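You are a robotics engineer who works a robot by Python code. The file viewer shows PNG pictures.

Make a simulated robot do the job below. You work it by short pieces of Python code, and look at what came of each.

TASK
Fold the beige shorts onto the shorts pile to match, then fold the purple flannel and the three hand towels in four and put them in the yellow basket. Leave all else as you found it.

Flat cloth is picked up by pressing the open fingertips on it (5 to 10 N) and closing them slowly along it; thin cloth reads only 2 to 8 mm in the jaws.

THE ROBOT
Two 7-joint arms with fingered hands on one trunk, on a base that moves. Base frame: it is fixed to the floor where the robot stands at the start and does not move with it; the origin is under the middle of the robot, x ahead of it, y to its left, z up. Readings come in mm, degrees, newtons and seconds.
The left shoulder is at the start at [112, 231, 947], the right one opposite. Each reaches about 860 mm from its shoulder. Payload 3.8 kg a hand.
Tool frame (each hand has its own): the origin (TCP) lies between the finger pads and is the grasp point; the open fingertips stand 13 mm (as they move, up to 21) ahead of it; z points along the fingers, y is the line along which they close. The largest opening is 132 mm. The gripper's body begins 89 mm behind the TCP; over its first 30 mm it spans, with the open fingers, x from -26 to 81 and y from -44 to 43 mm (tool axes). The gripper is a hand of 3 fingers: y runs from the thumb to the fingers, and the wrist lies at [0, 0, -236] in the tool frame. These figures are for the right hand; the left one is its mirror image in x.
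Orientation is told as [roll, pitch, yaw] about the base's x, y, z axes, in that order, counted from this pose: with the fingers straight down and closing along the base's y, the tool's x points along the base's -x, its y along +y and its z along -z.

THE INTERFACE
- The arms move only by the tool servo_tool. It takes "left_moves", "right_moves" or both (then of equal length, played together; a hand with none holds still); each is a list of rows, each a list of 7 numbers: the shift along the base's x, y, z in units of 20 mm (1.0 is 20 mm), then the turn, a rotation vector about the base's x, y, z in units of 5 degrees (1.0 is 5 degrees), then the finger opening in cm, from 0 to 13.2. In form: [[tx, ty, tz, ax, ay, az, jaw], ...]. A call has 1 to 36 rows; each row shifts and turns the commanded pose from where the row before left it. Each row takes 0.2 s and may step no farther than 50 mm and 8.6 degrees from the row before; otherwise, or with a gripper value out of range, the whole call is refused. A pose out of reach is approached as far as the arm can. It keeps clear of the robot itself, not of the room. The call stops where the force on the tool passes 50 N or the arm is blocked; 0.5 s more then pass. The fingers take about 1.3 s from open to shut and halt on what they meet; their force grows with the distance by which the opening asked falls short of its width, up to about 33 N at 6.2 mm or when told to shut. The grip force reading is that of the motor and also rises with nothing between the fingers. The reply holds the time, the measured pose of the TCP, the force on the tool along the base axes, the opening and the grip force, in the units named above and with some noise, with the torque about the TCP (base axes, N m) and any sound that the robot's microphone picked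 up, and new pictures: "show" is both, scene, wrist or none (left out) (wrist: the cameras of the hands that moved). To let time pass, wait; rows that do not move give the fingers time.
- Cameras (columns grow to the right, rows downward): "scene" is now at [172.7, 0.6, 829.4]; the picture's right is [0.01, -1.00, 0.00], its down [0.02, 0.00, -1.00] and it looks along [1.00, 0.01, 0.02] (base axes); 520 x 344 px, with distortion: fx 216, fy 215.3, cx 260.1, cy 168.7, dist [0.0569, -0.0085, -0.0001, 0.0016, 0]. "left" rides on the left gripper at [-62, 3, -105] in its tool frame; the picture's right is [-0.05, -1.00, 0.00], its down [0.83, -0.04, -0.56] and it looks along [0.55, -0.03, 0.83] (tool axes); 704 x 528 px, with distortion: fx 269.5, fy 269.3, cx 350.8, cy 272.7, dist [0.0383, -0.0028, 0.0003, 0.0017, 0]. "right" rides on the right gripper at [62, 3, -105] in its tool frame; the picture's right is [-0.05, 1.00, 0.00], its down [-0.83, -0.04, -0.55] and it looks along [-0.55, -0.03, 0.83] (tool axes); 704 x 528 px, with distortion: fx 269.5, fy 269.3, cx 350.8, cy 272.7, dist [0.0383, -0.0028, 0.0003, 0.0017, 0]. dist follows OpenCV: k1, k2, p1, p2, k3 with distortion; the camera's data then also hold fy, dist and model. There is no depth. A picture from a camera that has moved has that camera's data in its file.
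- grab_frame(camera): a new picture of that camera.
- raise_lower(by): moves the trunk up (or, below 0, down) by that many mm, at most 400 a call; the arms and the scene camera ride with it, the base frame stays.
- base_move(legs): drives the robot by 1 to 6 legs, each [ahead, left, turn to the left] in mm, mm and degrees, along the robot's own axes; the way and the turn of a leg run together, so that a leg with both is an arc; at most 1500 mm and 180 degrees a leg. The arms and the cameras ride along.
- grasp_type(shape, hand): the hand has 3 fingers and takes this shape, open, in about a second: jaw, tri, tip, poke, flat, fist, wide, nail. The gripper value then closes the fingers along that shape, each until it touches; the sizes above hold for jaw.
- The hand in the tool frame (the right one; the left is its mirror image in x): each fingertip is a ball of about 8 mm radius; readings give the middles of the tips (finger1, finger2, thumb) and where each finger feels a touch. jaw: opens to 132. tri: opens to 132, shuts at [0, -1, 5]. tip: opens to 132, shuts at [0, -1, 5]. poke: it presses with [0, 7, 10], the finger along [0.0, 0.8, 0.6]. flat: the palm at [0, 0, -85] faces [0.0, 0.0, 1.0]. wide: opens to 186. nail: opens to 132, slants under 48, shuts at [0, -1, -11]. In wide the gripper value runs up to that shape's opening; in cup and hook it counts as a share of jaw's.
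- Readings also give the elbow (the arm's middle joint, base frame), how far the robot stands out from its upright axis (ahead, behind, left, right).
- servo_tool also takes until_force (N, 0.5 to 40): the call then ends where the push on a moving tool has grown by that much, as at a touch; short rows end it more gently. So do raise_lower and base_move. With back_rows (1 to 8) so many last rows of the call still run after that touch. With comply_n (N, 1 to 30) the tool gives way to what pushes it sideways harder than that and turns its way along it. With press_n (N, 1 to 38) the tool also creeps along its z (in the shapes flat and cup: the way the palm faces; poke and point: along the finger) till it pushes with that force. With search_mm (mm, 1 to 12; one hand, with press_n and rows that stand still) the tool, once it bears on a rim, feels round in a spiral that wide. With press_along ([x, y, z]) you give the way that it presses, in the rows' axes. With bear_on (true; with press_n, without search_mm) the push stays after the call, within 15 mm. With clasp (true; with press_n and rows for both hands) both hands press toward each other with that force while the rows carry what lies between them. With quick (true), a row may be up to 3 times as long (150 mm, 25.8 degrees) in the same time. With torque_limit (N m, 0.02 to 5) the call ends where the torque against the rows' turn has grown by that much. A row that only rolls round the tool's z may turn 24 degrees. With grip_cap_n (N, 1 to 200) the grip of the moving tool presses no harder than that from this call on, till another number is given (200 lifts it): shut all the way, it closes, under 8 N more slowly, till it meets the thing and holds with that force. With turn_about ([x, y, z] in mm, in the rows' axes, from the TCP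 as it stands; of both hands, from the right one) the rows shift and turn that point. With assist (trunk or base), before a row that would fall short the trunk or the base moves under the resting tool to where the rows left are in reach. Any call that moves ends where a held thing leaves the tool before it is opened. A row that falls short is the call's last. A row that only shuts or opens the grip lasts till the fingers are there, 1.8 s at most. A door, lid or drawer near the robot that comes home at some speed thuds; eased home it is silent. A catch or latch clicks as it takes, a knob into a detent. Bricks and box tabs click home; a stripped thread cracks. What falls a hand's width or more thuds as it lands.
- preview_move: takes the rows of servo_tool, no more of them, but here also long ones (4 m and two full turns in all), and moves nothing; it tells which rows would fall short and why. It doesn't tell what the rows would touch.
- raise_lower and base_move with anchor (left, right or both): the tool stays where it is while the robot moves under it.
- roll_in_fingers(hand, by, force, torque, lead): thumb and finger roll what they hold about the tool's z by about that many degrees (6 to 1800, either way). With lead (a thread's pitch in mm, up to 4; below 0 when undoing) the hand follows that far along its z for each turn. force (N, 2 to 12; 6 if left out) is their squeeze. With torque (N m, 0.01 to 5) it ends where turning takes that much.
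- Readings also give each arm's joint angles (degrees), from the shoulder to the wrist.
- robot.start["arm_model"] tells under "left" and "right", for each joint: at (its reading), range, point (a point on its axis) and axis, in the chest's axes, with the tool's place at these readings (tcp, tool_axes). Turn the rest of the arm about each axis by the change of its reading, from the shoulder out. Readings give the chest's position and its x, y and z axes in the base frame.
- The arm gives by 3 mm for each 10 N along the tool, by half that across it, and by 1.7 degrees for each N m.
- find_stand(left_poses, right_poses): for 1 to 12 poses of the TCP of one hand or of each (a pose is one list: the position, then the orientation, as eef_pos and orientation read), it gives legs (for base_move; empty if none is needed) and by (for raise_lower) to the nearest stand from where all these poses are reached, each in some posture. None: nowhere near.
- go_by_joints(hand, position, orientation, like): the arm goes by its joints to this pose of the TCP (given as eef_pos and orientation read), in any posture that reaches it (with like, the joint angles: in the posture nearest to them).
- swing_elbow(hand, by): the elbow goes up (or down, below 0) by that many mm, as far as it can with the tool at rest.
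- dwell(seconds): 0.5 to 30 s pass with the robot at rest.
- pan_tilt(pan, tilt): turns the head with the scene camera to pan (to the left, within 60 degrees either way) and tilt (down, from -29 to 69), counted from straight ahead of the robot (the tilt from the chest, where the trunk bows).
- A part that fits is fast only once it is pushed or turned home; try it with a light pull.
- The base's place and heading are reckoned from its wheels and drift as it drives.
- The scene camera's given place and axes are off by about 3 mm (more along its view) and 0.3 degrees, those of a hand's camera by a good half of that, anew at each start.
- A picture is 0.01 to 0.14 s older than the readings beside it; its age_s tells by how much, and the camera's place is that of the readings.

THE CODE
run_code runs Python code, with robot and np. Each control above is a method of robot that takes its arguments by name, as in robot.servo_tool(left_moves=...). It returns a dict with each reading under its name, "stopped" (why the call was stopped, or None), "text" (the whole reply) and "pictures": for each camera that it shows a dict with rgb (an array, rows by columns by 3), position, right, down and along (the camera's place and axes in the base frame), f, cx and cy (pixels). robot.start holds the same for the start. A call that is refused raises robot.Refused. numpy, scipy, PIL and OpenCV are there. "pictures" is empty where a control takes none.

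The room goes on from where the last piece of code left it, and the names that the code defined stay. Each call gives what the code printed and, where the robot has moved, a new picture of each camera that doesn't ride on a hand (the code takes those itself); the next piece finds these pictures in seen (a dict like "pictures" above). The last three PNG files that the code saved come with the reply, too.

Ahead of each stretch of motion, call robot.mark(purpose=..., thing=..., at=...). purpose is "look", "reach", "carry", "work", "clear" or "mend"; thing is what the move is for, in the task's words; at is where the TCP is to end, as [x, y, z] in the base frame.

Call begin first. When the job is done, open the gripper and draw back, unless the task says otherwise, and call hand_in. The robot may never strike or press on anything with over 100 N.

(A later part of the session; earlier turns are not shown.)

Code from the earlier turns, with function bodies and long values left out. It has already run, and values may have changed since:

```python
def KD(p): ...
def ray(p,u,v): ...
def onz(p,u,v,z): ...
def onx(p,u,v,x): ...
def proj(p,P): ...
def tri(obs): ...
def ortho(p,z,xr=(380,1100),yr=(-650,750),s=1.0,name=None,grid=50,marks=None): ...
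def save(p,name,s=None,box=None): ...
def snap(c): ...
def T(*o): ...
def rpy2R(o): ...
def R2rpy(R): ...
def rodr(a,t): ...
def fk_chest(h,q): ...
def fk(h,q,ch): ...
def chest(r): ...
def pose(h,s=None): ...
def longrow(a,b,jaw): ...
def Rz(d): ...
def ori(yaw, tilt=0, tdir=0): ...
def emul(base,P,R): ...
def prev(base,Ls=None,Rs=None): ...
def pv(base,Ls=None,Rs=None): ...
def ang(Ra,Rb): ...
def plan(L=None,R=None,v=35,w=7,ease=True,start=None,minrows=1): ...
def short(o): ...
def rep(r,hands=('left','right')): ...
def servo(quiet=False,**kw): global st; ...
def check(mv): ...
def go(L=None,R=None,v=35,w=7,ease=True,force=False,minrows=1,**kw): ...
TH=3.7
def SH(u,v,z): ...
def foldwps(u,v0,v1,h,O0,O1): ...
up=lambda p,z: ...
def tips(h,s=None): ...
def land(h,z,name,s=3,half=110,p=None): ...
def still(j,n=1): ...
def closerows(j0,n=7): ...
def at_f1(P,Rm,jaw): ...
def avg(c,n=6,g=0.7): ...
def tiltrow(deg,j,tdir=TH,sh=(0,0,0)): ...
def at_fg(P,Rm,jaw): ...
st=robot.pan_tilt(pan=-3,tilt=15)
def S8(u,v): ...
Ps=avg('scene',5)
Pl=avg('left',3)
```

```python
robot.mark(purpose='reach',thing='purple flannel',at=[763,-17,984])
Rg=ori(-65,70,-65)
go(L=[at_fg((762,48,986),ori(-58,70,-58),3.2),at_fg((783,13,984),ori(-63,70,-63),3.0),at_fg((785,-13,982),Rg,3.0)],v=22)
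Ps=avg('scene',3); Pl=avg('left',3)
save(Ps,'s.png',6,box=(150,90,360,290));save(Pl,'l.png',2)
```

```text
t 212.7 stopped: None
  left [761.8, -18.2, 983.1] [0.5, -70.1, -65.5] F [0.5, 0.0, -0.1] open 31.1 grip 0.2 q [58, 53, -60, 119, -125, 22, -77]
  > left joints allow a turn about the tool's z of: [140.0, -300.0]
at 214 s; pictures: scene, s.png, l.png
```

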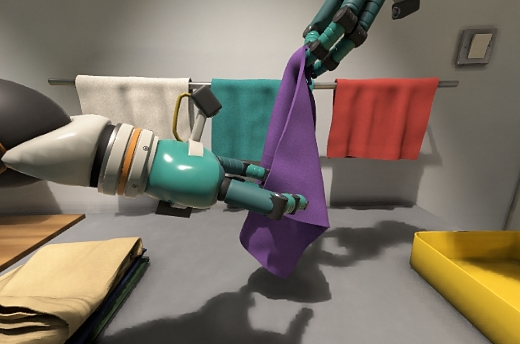

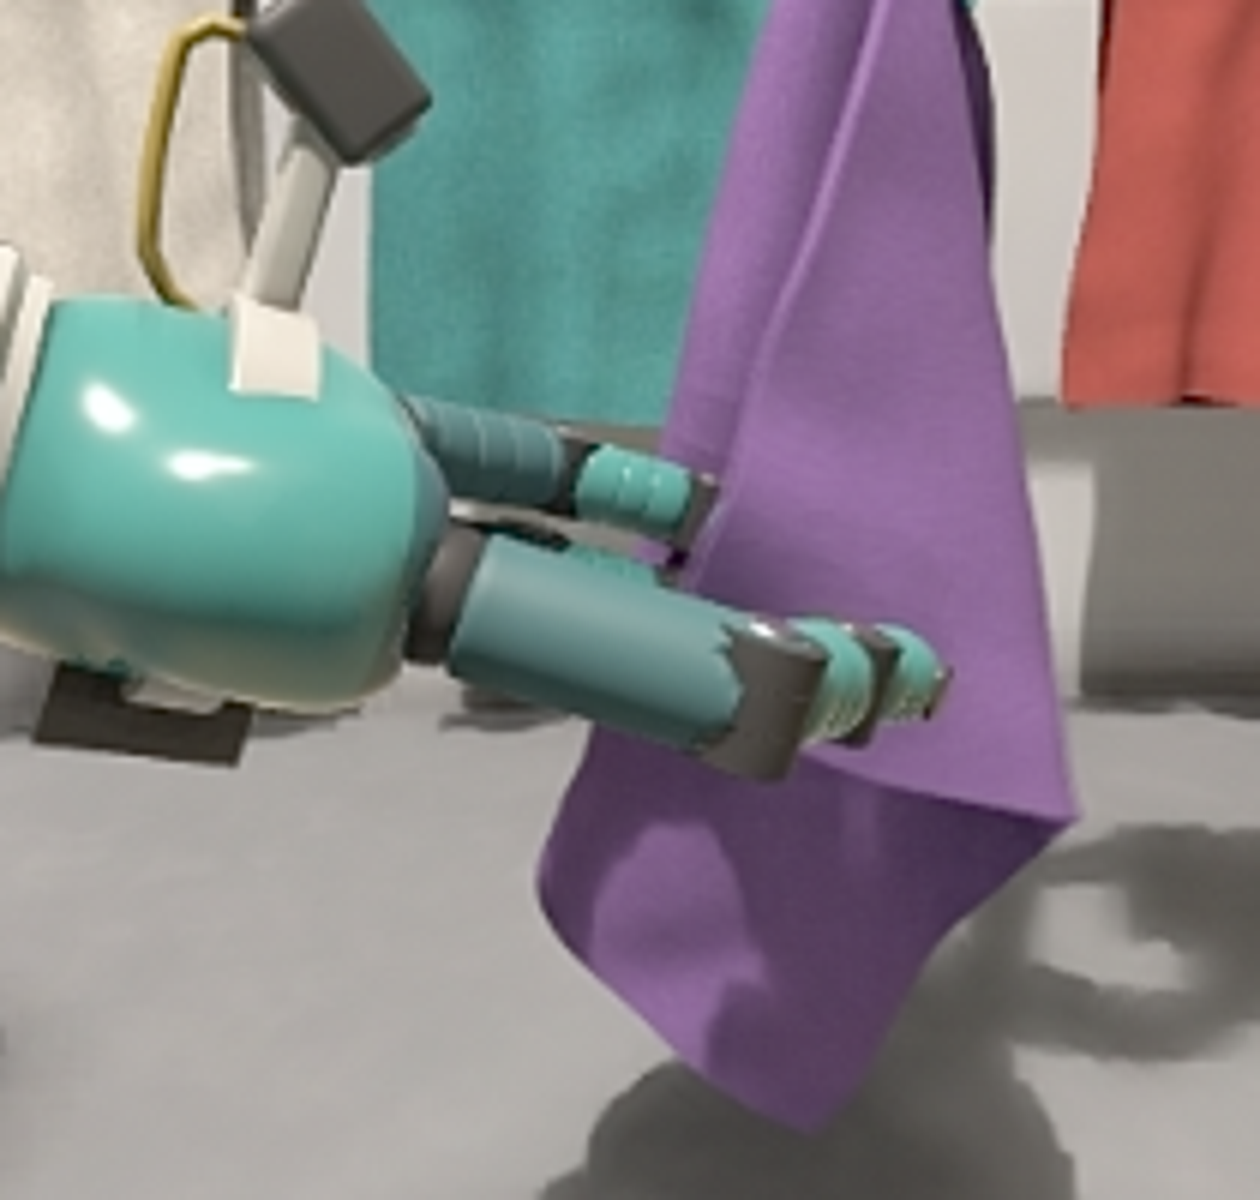

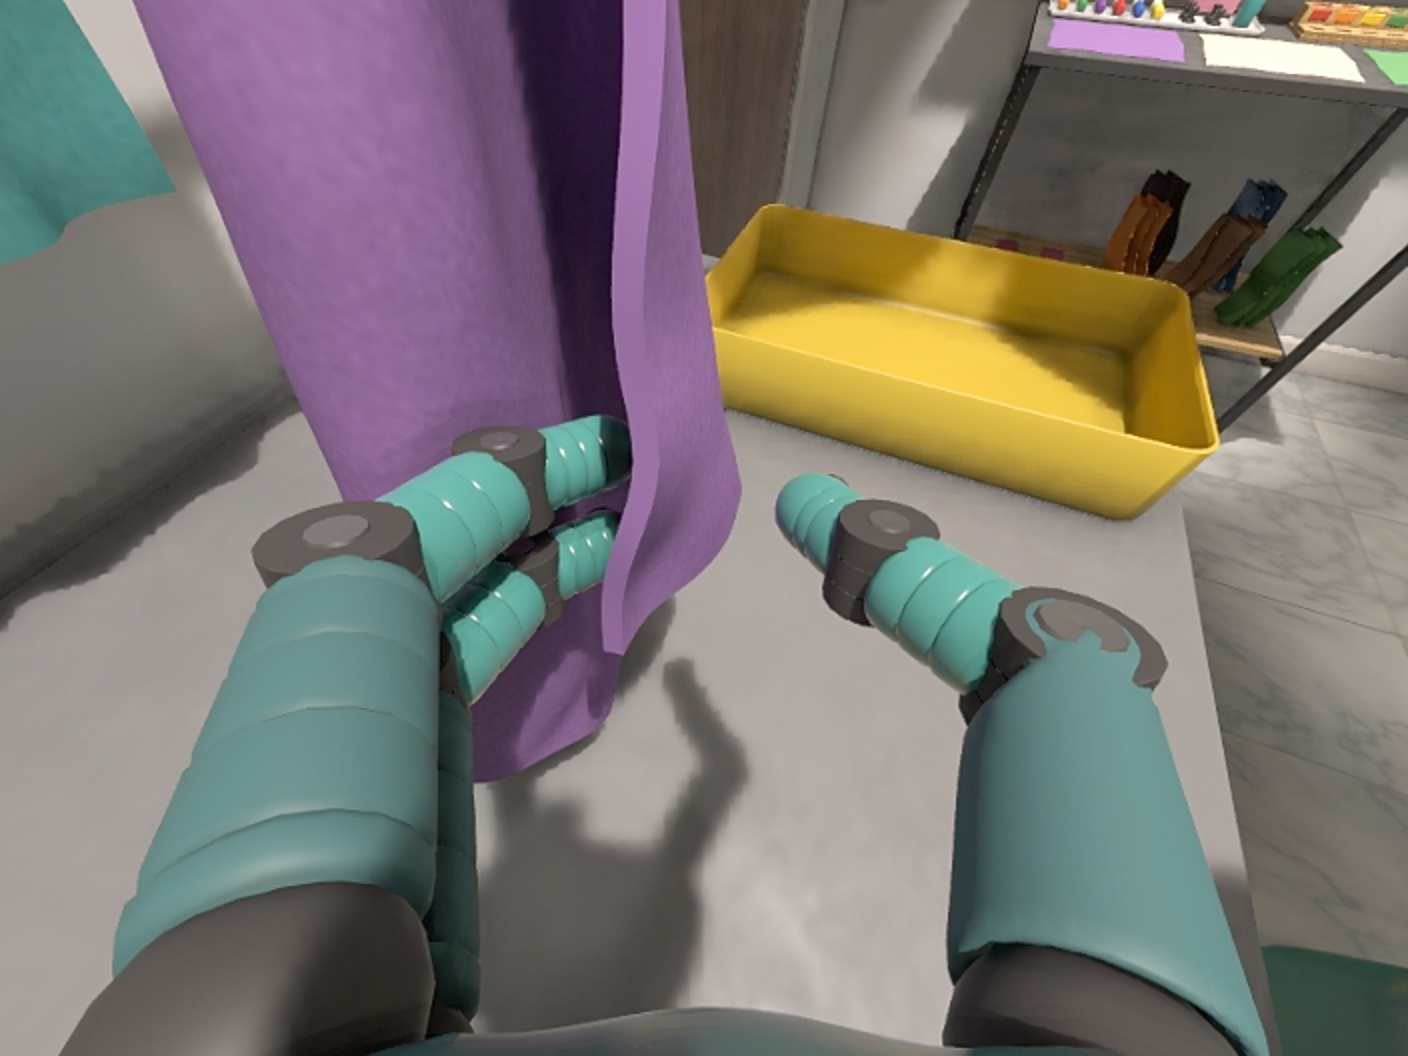

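```python
servo(left_moves=closerows(3.0,3),grip_cap_n=10)
L=[((760,30,1000),ori(-72,55,-72),0),((750,72,1060),ori(TH-90,20,-60),0)]
R=[((800,-75,1110),ori(105,28,85),0),((762,-108,1060),ori(TH+90,20,70),0)]
print(check(plan(L=L,R=R)))
print(np.linalg.norm(np.array(L[0][0])-R[0][0]),np.linalg.norm(np.array(L[1][0])-R[1][0]))
```

```text
t 216.6 stopped: None
  left [761.7, -18.0, 983.2] [0.5, -70.1, -65.5] F [0.6, -0.6, 0.2] open 0.1 grip 10.6 q [58, 53, -60, 119, -125, 22, -77]
  > left joints allow a turn about the tool's z of: [140.0, -300.0]
every row is in reach
157.24185193516388 180.3995565404749
at 217 s; pictures: scene
```

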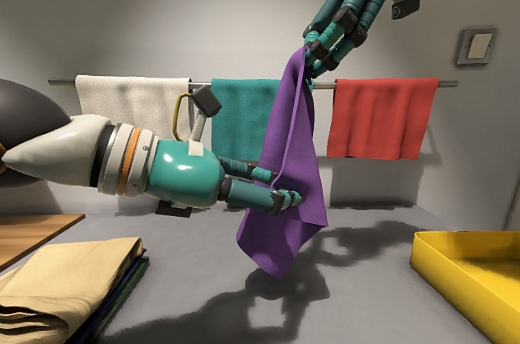

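```python
Pl=avg('left',3);save(Pl,'l.png',4,box=(200,120,500,390));print(st['left_fingertips'],[l for l in st['text'].split('\n') if 'touch' in l])
```

```text
[[-12.2, 5.6, 7.4], [12.2, 5.8, 5.4], [-0.9, -11.4, 4.8]] []
at 219 s; pictures: l.png
```

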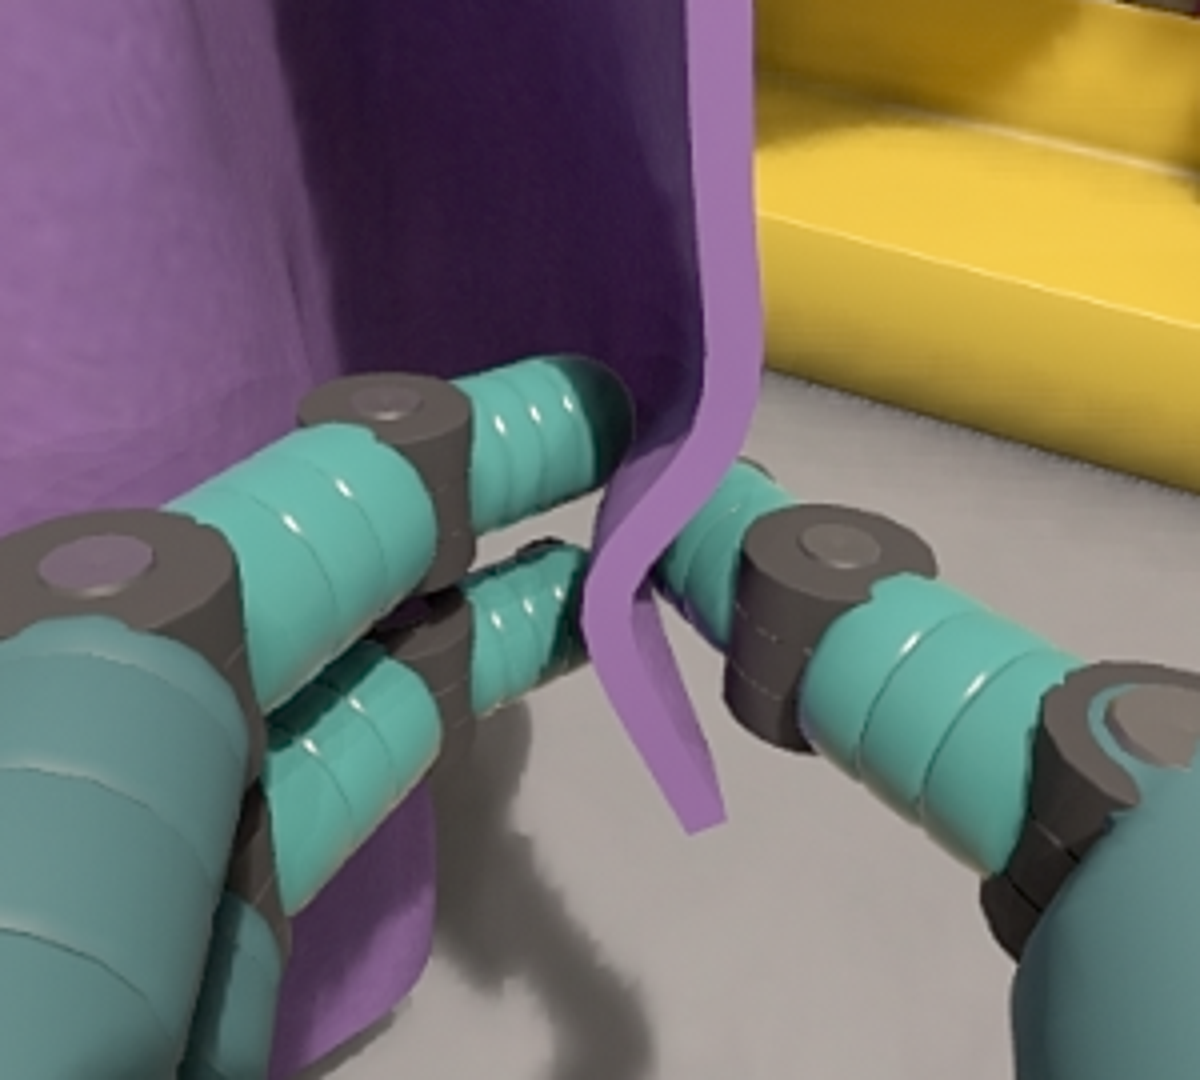

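```python
robot.mark(purpose='work',thing='purple flannel',at=[750,72,1060])
go(L=L,R=R,v=25,w=6,grip_cap_n=14)
Ps=avg('scene',4); Pl=avg('left',3);Pr=avg('right',3)
save(Ps,'s.png',3);save(Pl,'l.png',1.5);save(Pr,'r.png',1.5);print(st['left_fingertips'],st['right_fingertips'])
```

```text
t 221.6 stopped: None
  left [750.3, 70.9, 1060.5] [8.8, -17.6, -87.8] F [-0.7, -0.3, -0.6] open 0.1 grip 13.9 q [104, 58, -75, 111, -79, 70, -104]
  right [761.3, -107.3, 1062.9] [-8.5, -18.5, 95.4] F [0.2, 0.3, -0.5] open 1.9 grip 14.2 q [92, 71, -63, 114, 103, -75, -115]
  > left joints allow a turn about the tool's z of: [70.0, -320.0]
  > right joints allow a turn about the tool's z of: [290.0, -50.0]
[[-12.4, 5.7, 6.2], [12.2, 5.8, 5.4], [-0.7, -9.9, 4.8]] [[11.4, 1.7, 2.4], [-12.7, 9.8, 4.5], [-0.2, -5.3, 2.3]]
at 225 s; pictures: scene, s.png, l.png, r.png
```

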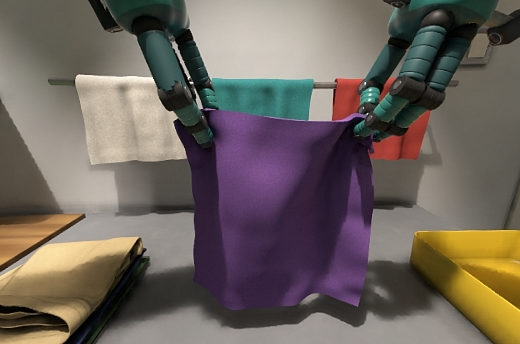

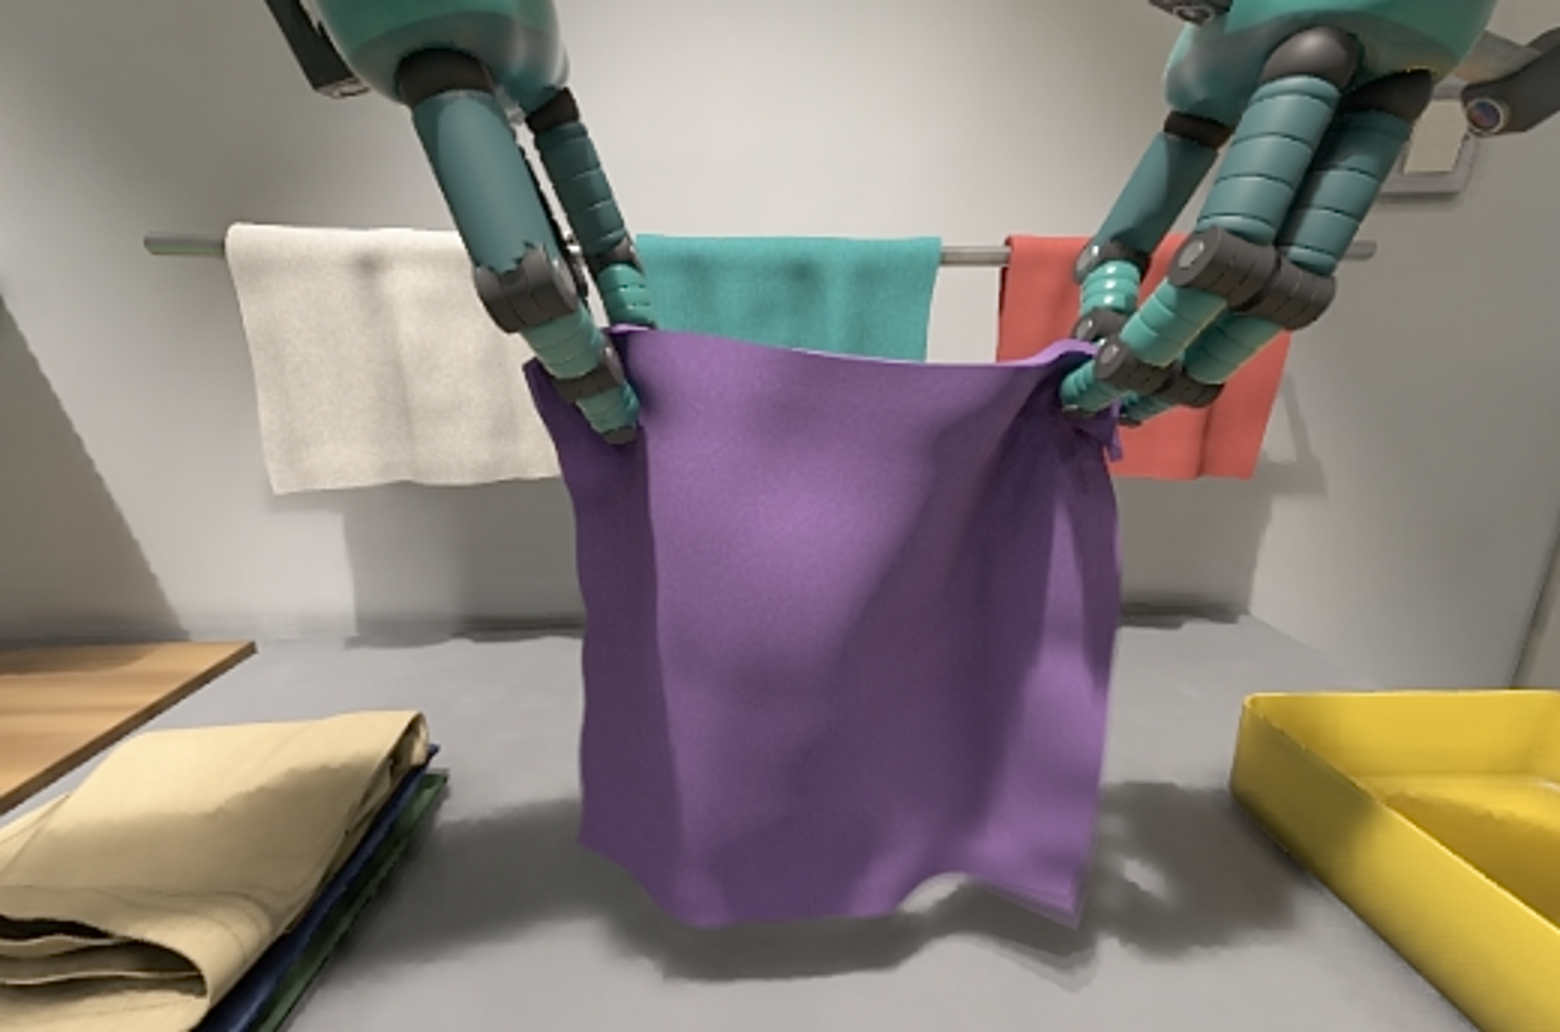

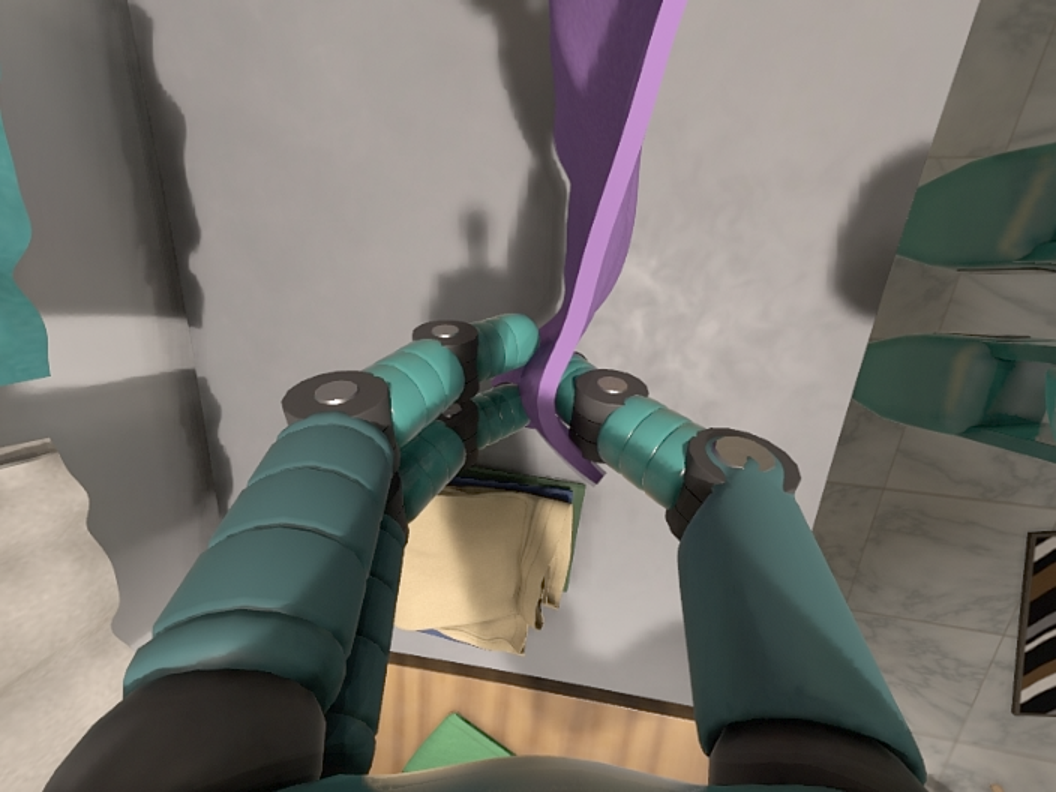

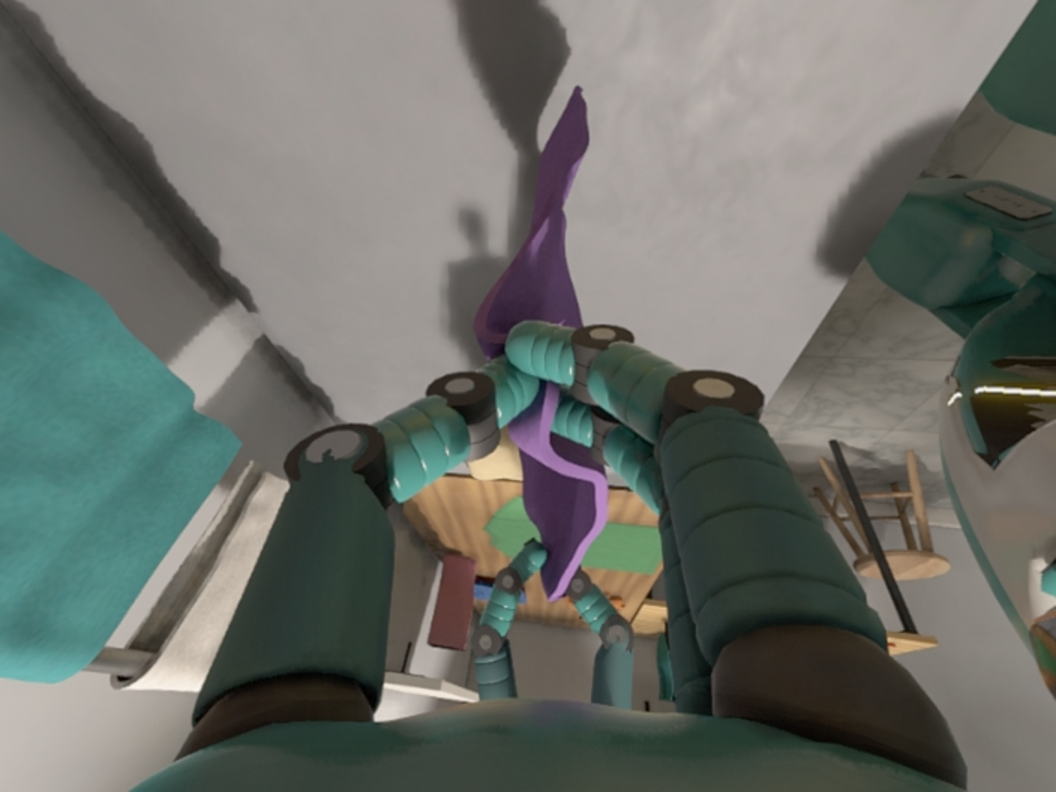

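```python
Ps=avg('scene',4); Pr=avg('right',2);Pl=avg('left',2)
C=T((Ps,1078,915,3),(Pr,578,88,1.5))
D=T((Ps,582,842,3),(Pl,495,383,1.5))
B=T((Ps,526,368,3),(Pl,602,480,1.5))
print(tips('left'),tips('right'))
save(Ps,'s.png',10,box=(320,90,420,180));save(Pr,'r.png',6,box=(280,150,450,350))
```

```text
[ 758.6 -119.7  830.2] [2.6 3.7]
[805.3 123.  819.8] [4.5 5. ]
[ 724.8   91.1 1071.6] [1.7 3.5]
[[ 757.4   57.8 1059.2]
 [ 756.5   81.4 1052.6]
 [ 741.4   68.  1054.7]] [[ 760.9 -117.4 1056.8]
 [ 751.   -94.3 1061.3]
 [ 766.8 -106.1 1061.5]]
at 225 s; pictures: s.png, r.png
```

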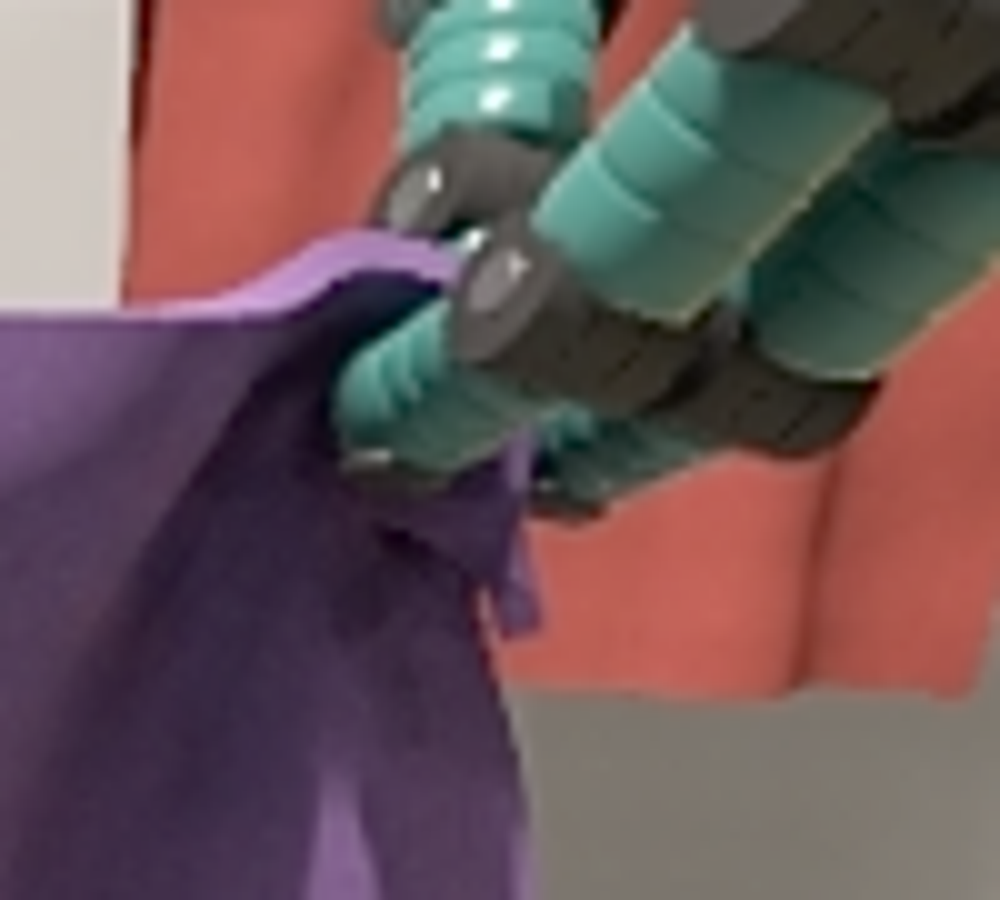

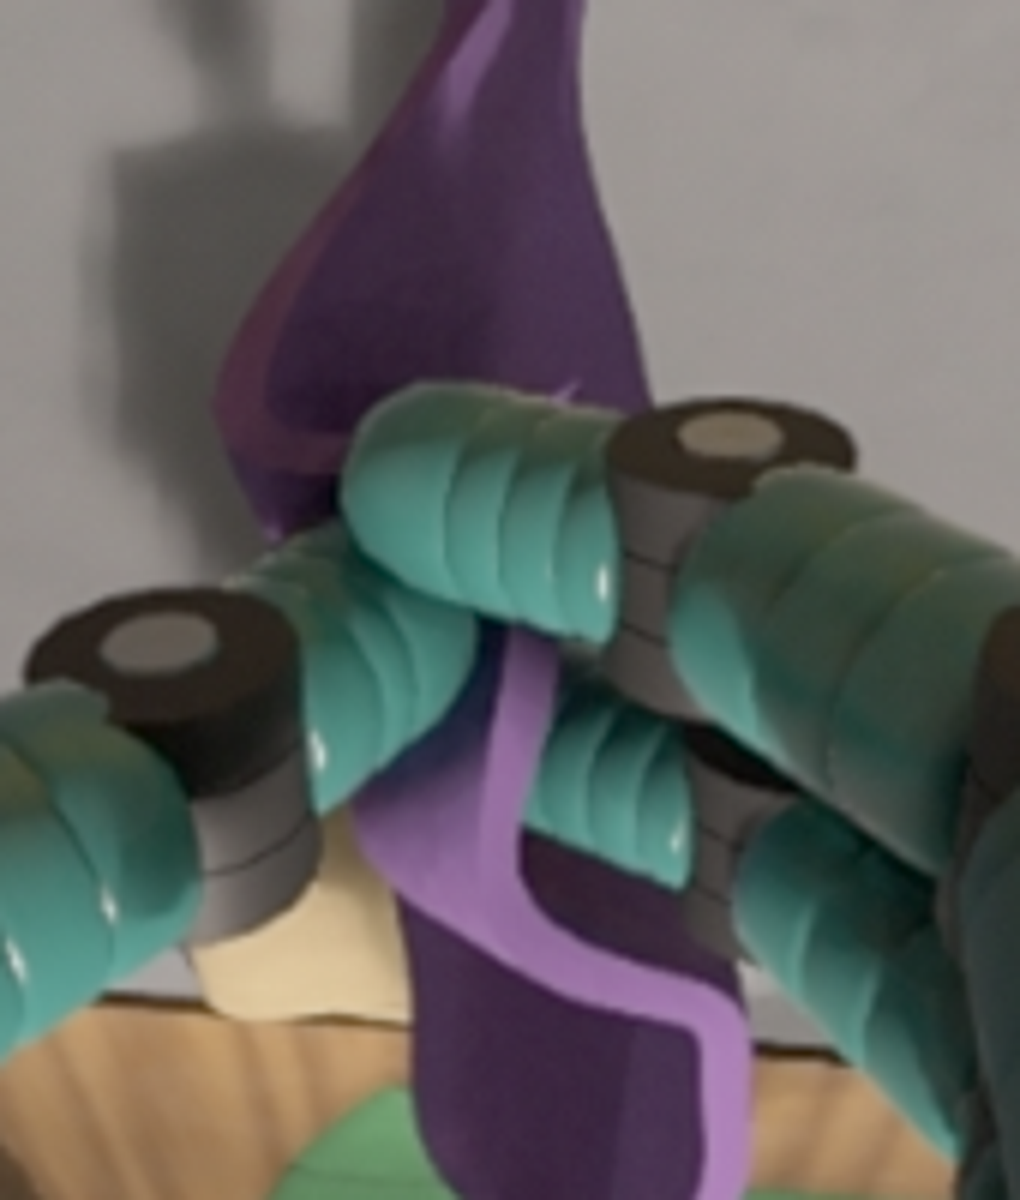

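```python
ex=np.array([np.cos(np.radians(TH)),np.sin(np.radians(TH)),0]);ey=np.array([-ex[1],ex[0],0]);ez=np.array([0,0,1.])
def W(a,b,z): return a*ex+b*ey+z*ez   # table-aligned coordinates
def Wi(P): return np.array([np.dot(P,ex),np.dot(P,ey),P[2]]).round(1)
def o2(yaw,fw,lf):  # fingers lean fw degrees ahead and lf degrees to the left (table axes)
    return ori(TH+yaw,np.hypot(fw,lf),TH+np.degrees(np.arctan2(lf,fw)))
print(Wi(pose('left')[0]),Wi(pose('right')[0]))
pts=[(730,1025),(742,998),(785,955),(830,910),(862,882)]
L=[(W(a,26,z),o2(-90,f,-10),0) for (a,z),f in zip(pts,(8,8,8,10,12))]
R=[(W(a,-163,z),o2(90,f,l),0) for (a,z),f,l in zip(pts,(8,8,8,10,12),(12,8,4,2,2))]
print(check(plan(L=L,R=R)))
robot.mark(purpose='work',thing='purple flannel',at=L[-1][0].tolist())
go(L=L,R=R,v=22)
st=robot.pan_tilt(pan=-5,tilt=42)
Ps=avg('scene',4);save(Ps,'s.png',3)
ortho(Ps,783,xr=(620,980),yr=(-230,230),s=3,name='o.png')
```

```text
[ 753.3   22.3 1060.5] [ 752.8 -156.2 1062.9]
every row is in reach
t 228.5 stopped: None
  left [859.9, 82.8, 880.8] [12.3, -10.1, -87.5] F [0.3, 0.4, 0.3] open 0.1 grip 14.3 q [92, 41, -86, 85, -96, 61, -115]
  right [871.9, -107.4, 880.8] [-11.9, -1.7, 93.7] F [-0.6, -0.8, 0.7] open 1.6 grip 14.3 q [85, 49, -79, 89, 78, -72, -120]
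  > left joints allow a turn about the tool's z of: [50.0, -290.0]
  > right joints allow a turn about the tool's z of: [330.0, -50.0]
at 230 s; pictures: scene, s.png, o.png
```

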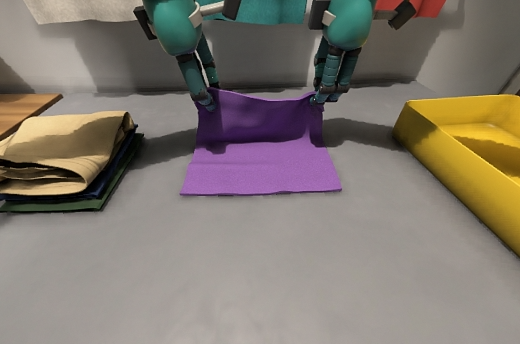

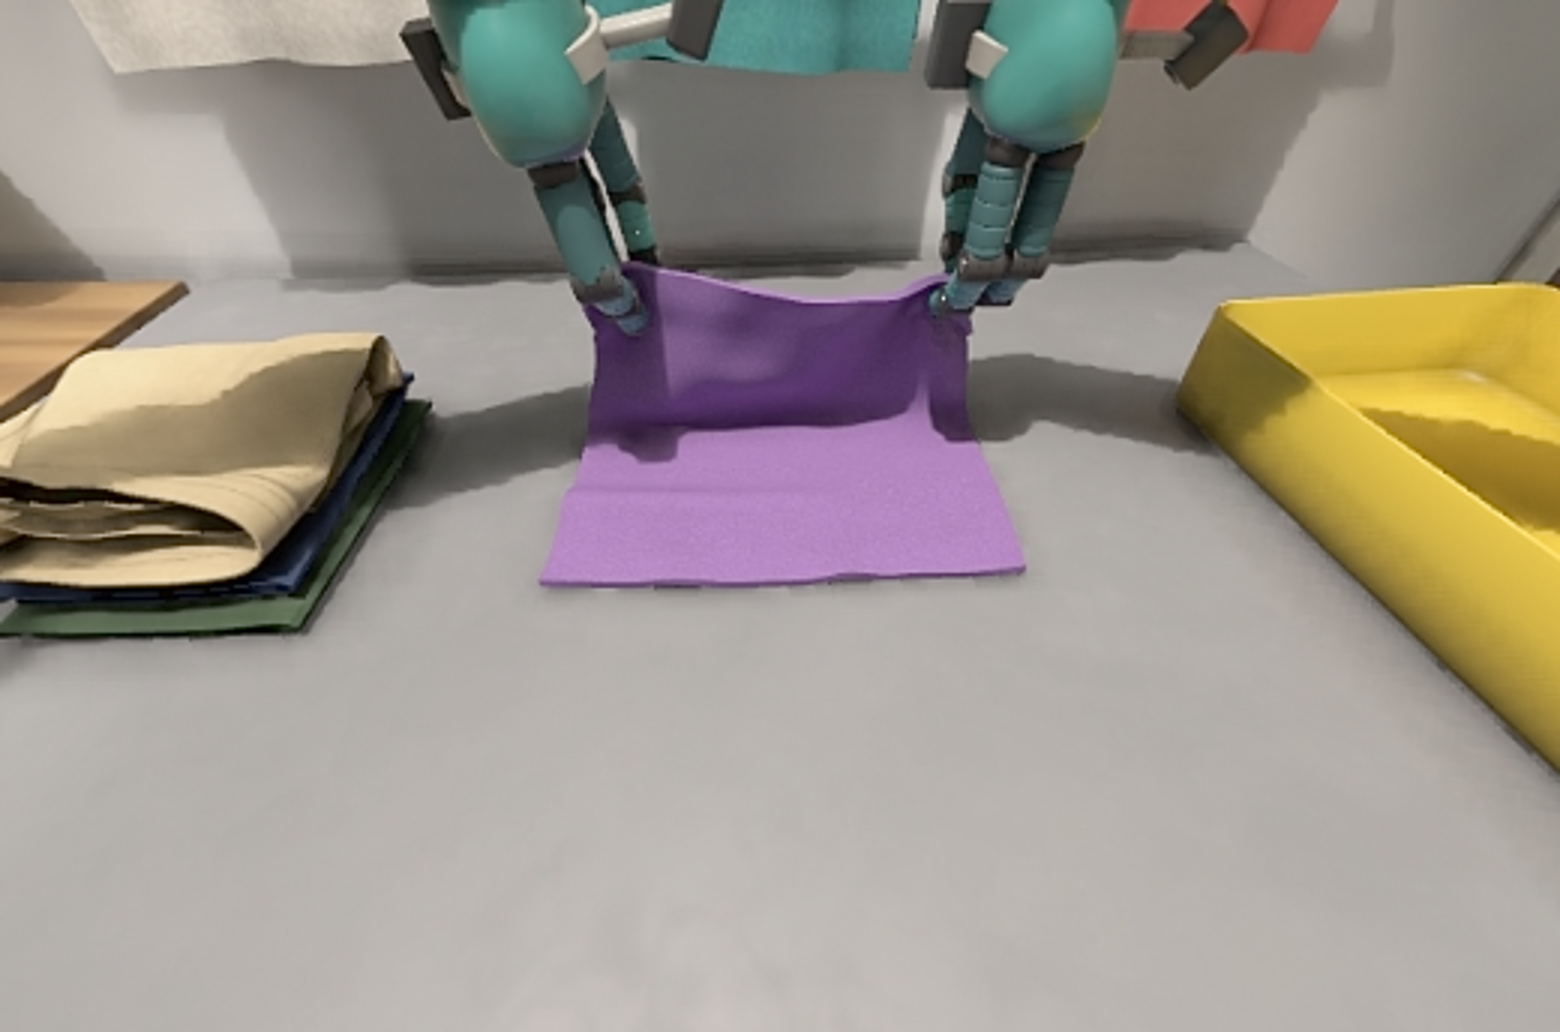

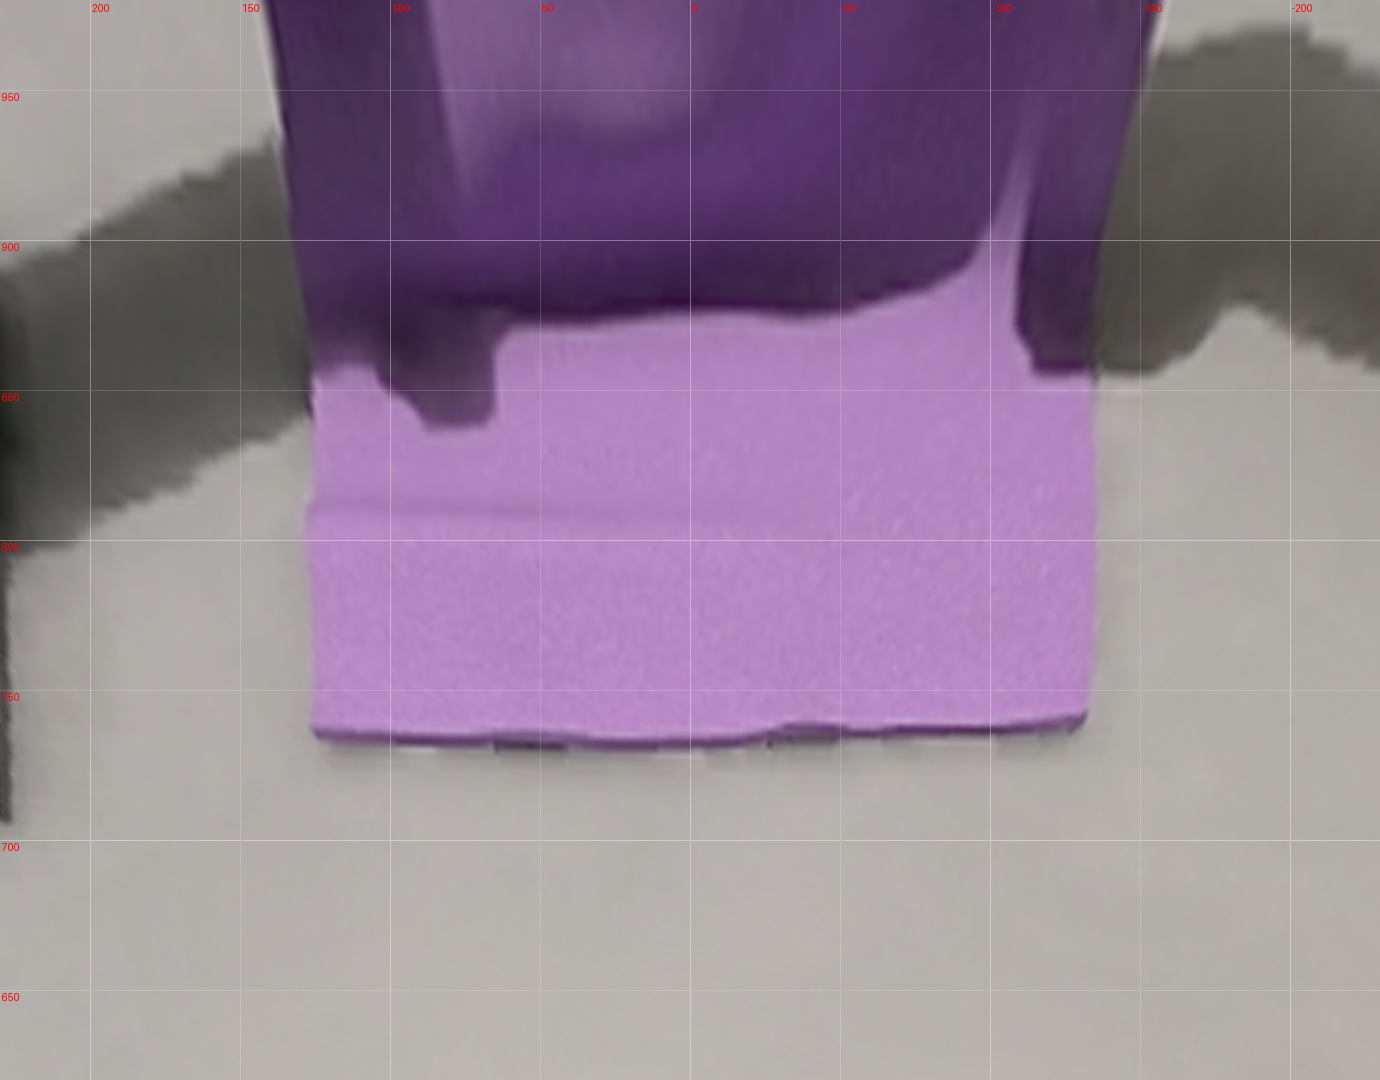

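```python
def o3(yaw,fw,lf): return ori(yaw,np.hypot(fw,lf),np.degrees(np.arctan2(lf,fw)))
L=[((832,86,870),o3(-88,18,-10),0),((792,89,843),o3(-89,26,-8),0),((760,91,809),o3(-89,32,-6),0)]
R=[((836,-106,870),o3(92,18,2),0),((790,-105,842),o3(91,26,0),0),((755,-104,807),o3(91,32,0),0)]
robot.mark(purpose='work',thing='purple flannel',at=[760,91,809])
go(L=L,R=R,v=20)
Ps=avg('scene',4); Pl=avg('left',2);Pr=avg('right',2)
save(Ps,'s.png',6,box=(140,80,390,230));save(Pl,'l.png',1.5);save(Pr,'r.png',1.5)
```

```text
t 232.5 stopped: None
  left [759.3, 90.3, 811.2] [32.1, -6.4, -90.7] F [0.5, -0.4, 0.9] open 0.1 grip 14.3 q [82, 44, -96, 118, -147, 66, -73]
  right [753.4, -104.4, 806.1] [-32.0, 0.3, 91.0] F [-0.3, -0.2, -1.0] open 1.4 grip 14.3 q [74, 50, -90, 123, 31, -79, -76]
  > left joints allow a turn about the tool's z of: [160.0, -290.0]
  > right joints allow a turn about the tool's z of: [280.0, -150.0]
at 232 s; pictures: scene, s.png, l.png, r.png
```

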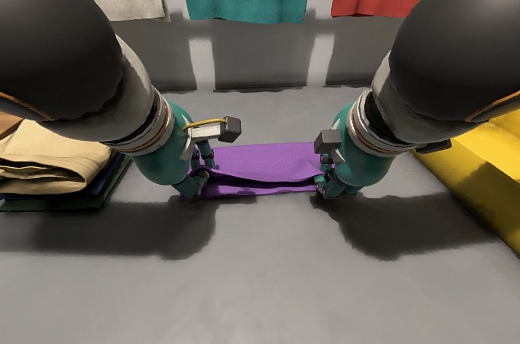

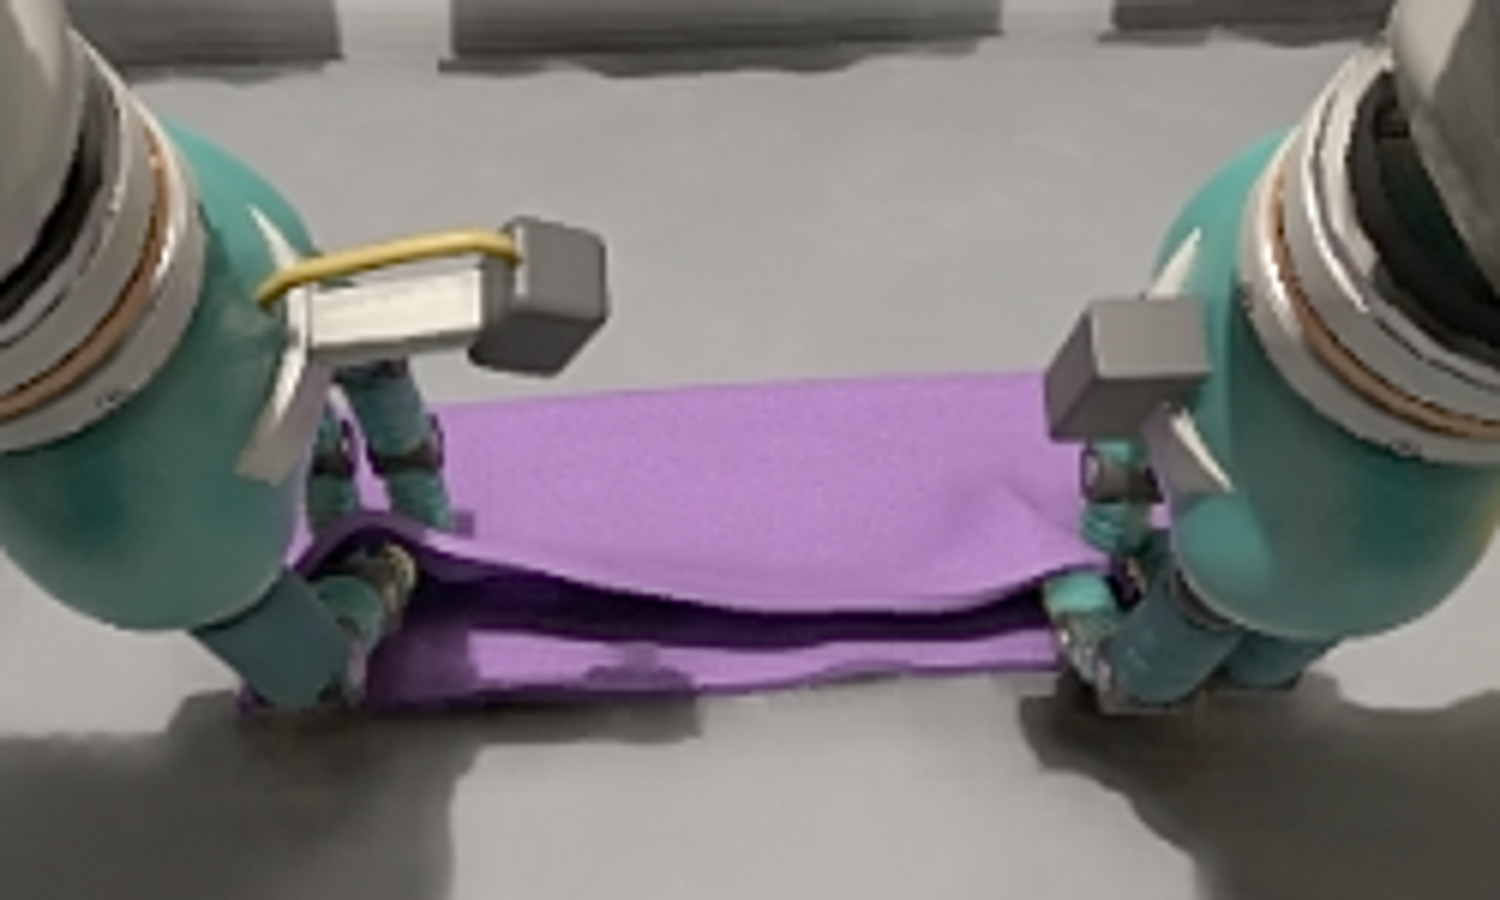

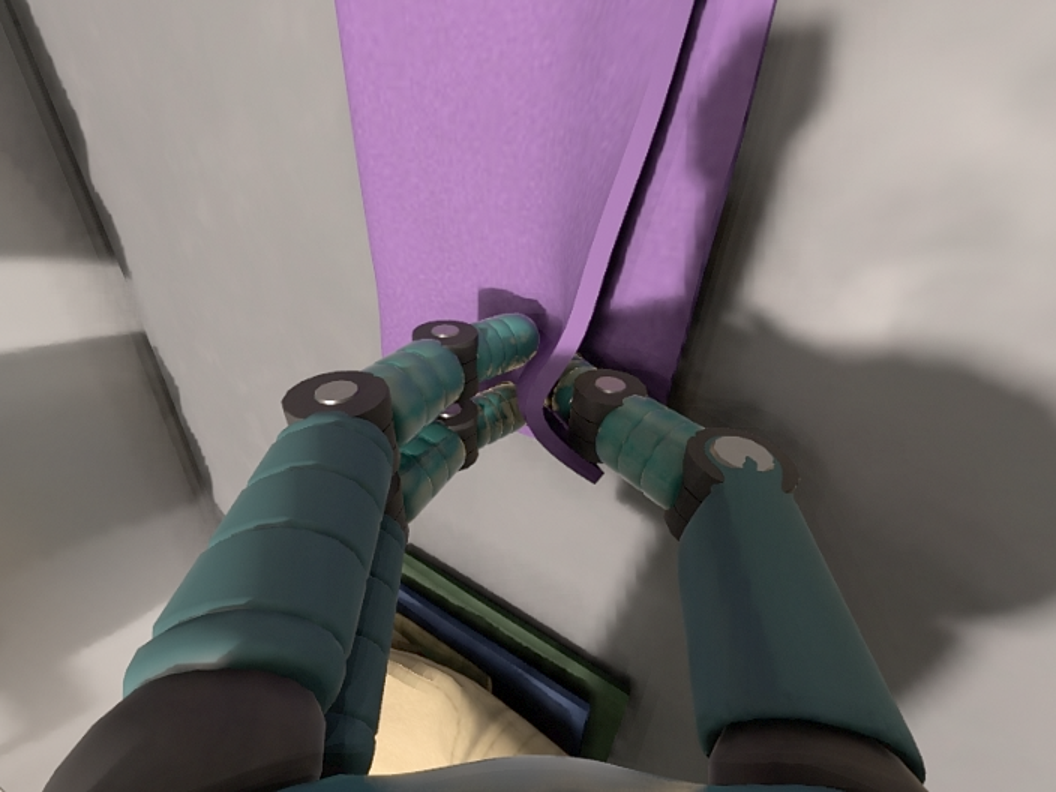

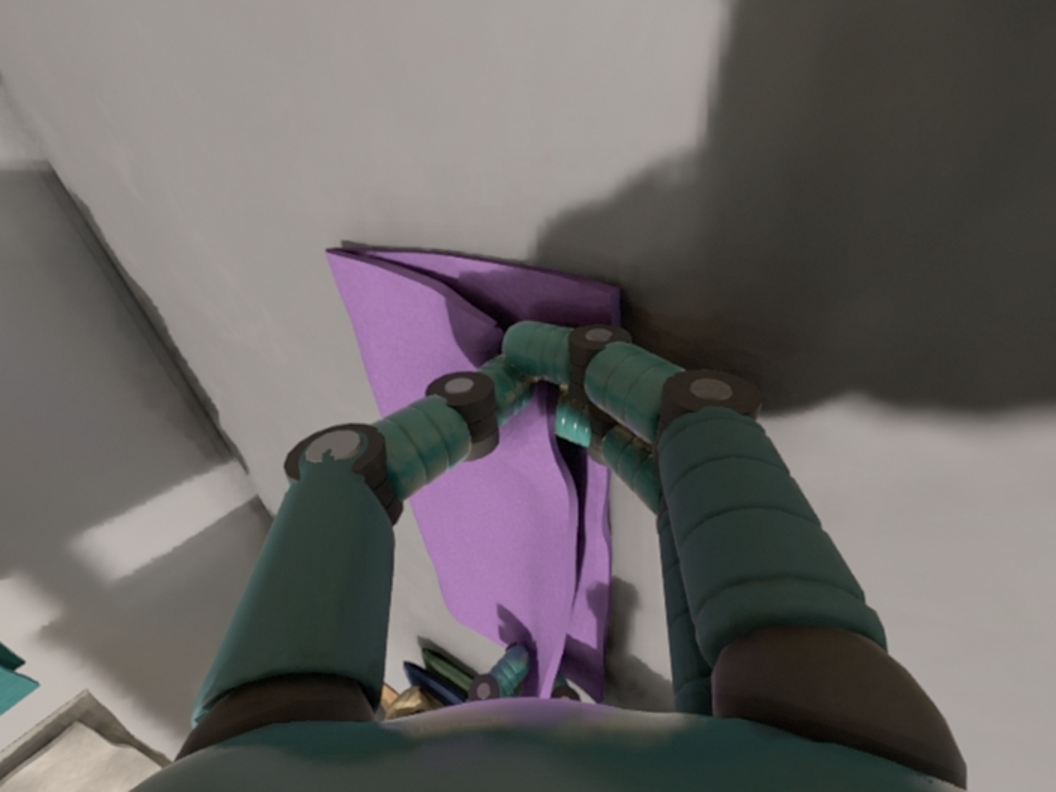

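```python
for nm,p,u,v,z in [('foldR',Pr,328,251,788),('botR',Pr,620,288,784),('foldL',Pl,381,320,788),('foldM',Pl,338,5,788),('botL',Pl,672,390,783),('botM',Pl,772,5,783)]:
    print(nm,onz(p,u/1.5,v/1.5,z).round(1))
ortho(Ps,786,xr=(700,920),yr=(-180,180),s=4,name='o.png',grid=20)
save(Pr,'r.png',6,box=(200,140,440,320))
```

```text
foldR [ 861.6 -127.4  788. ]
botR [ 736.5 -128.5  784. ]
foldL [848.2  95.2 788. ]
foldM [856.5  -5.9 788. ]
botL [722.4  89.5 783. ]
botM [726.1   1.9 783. ]
at 232 s; pictures: o.png, r.png
```

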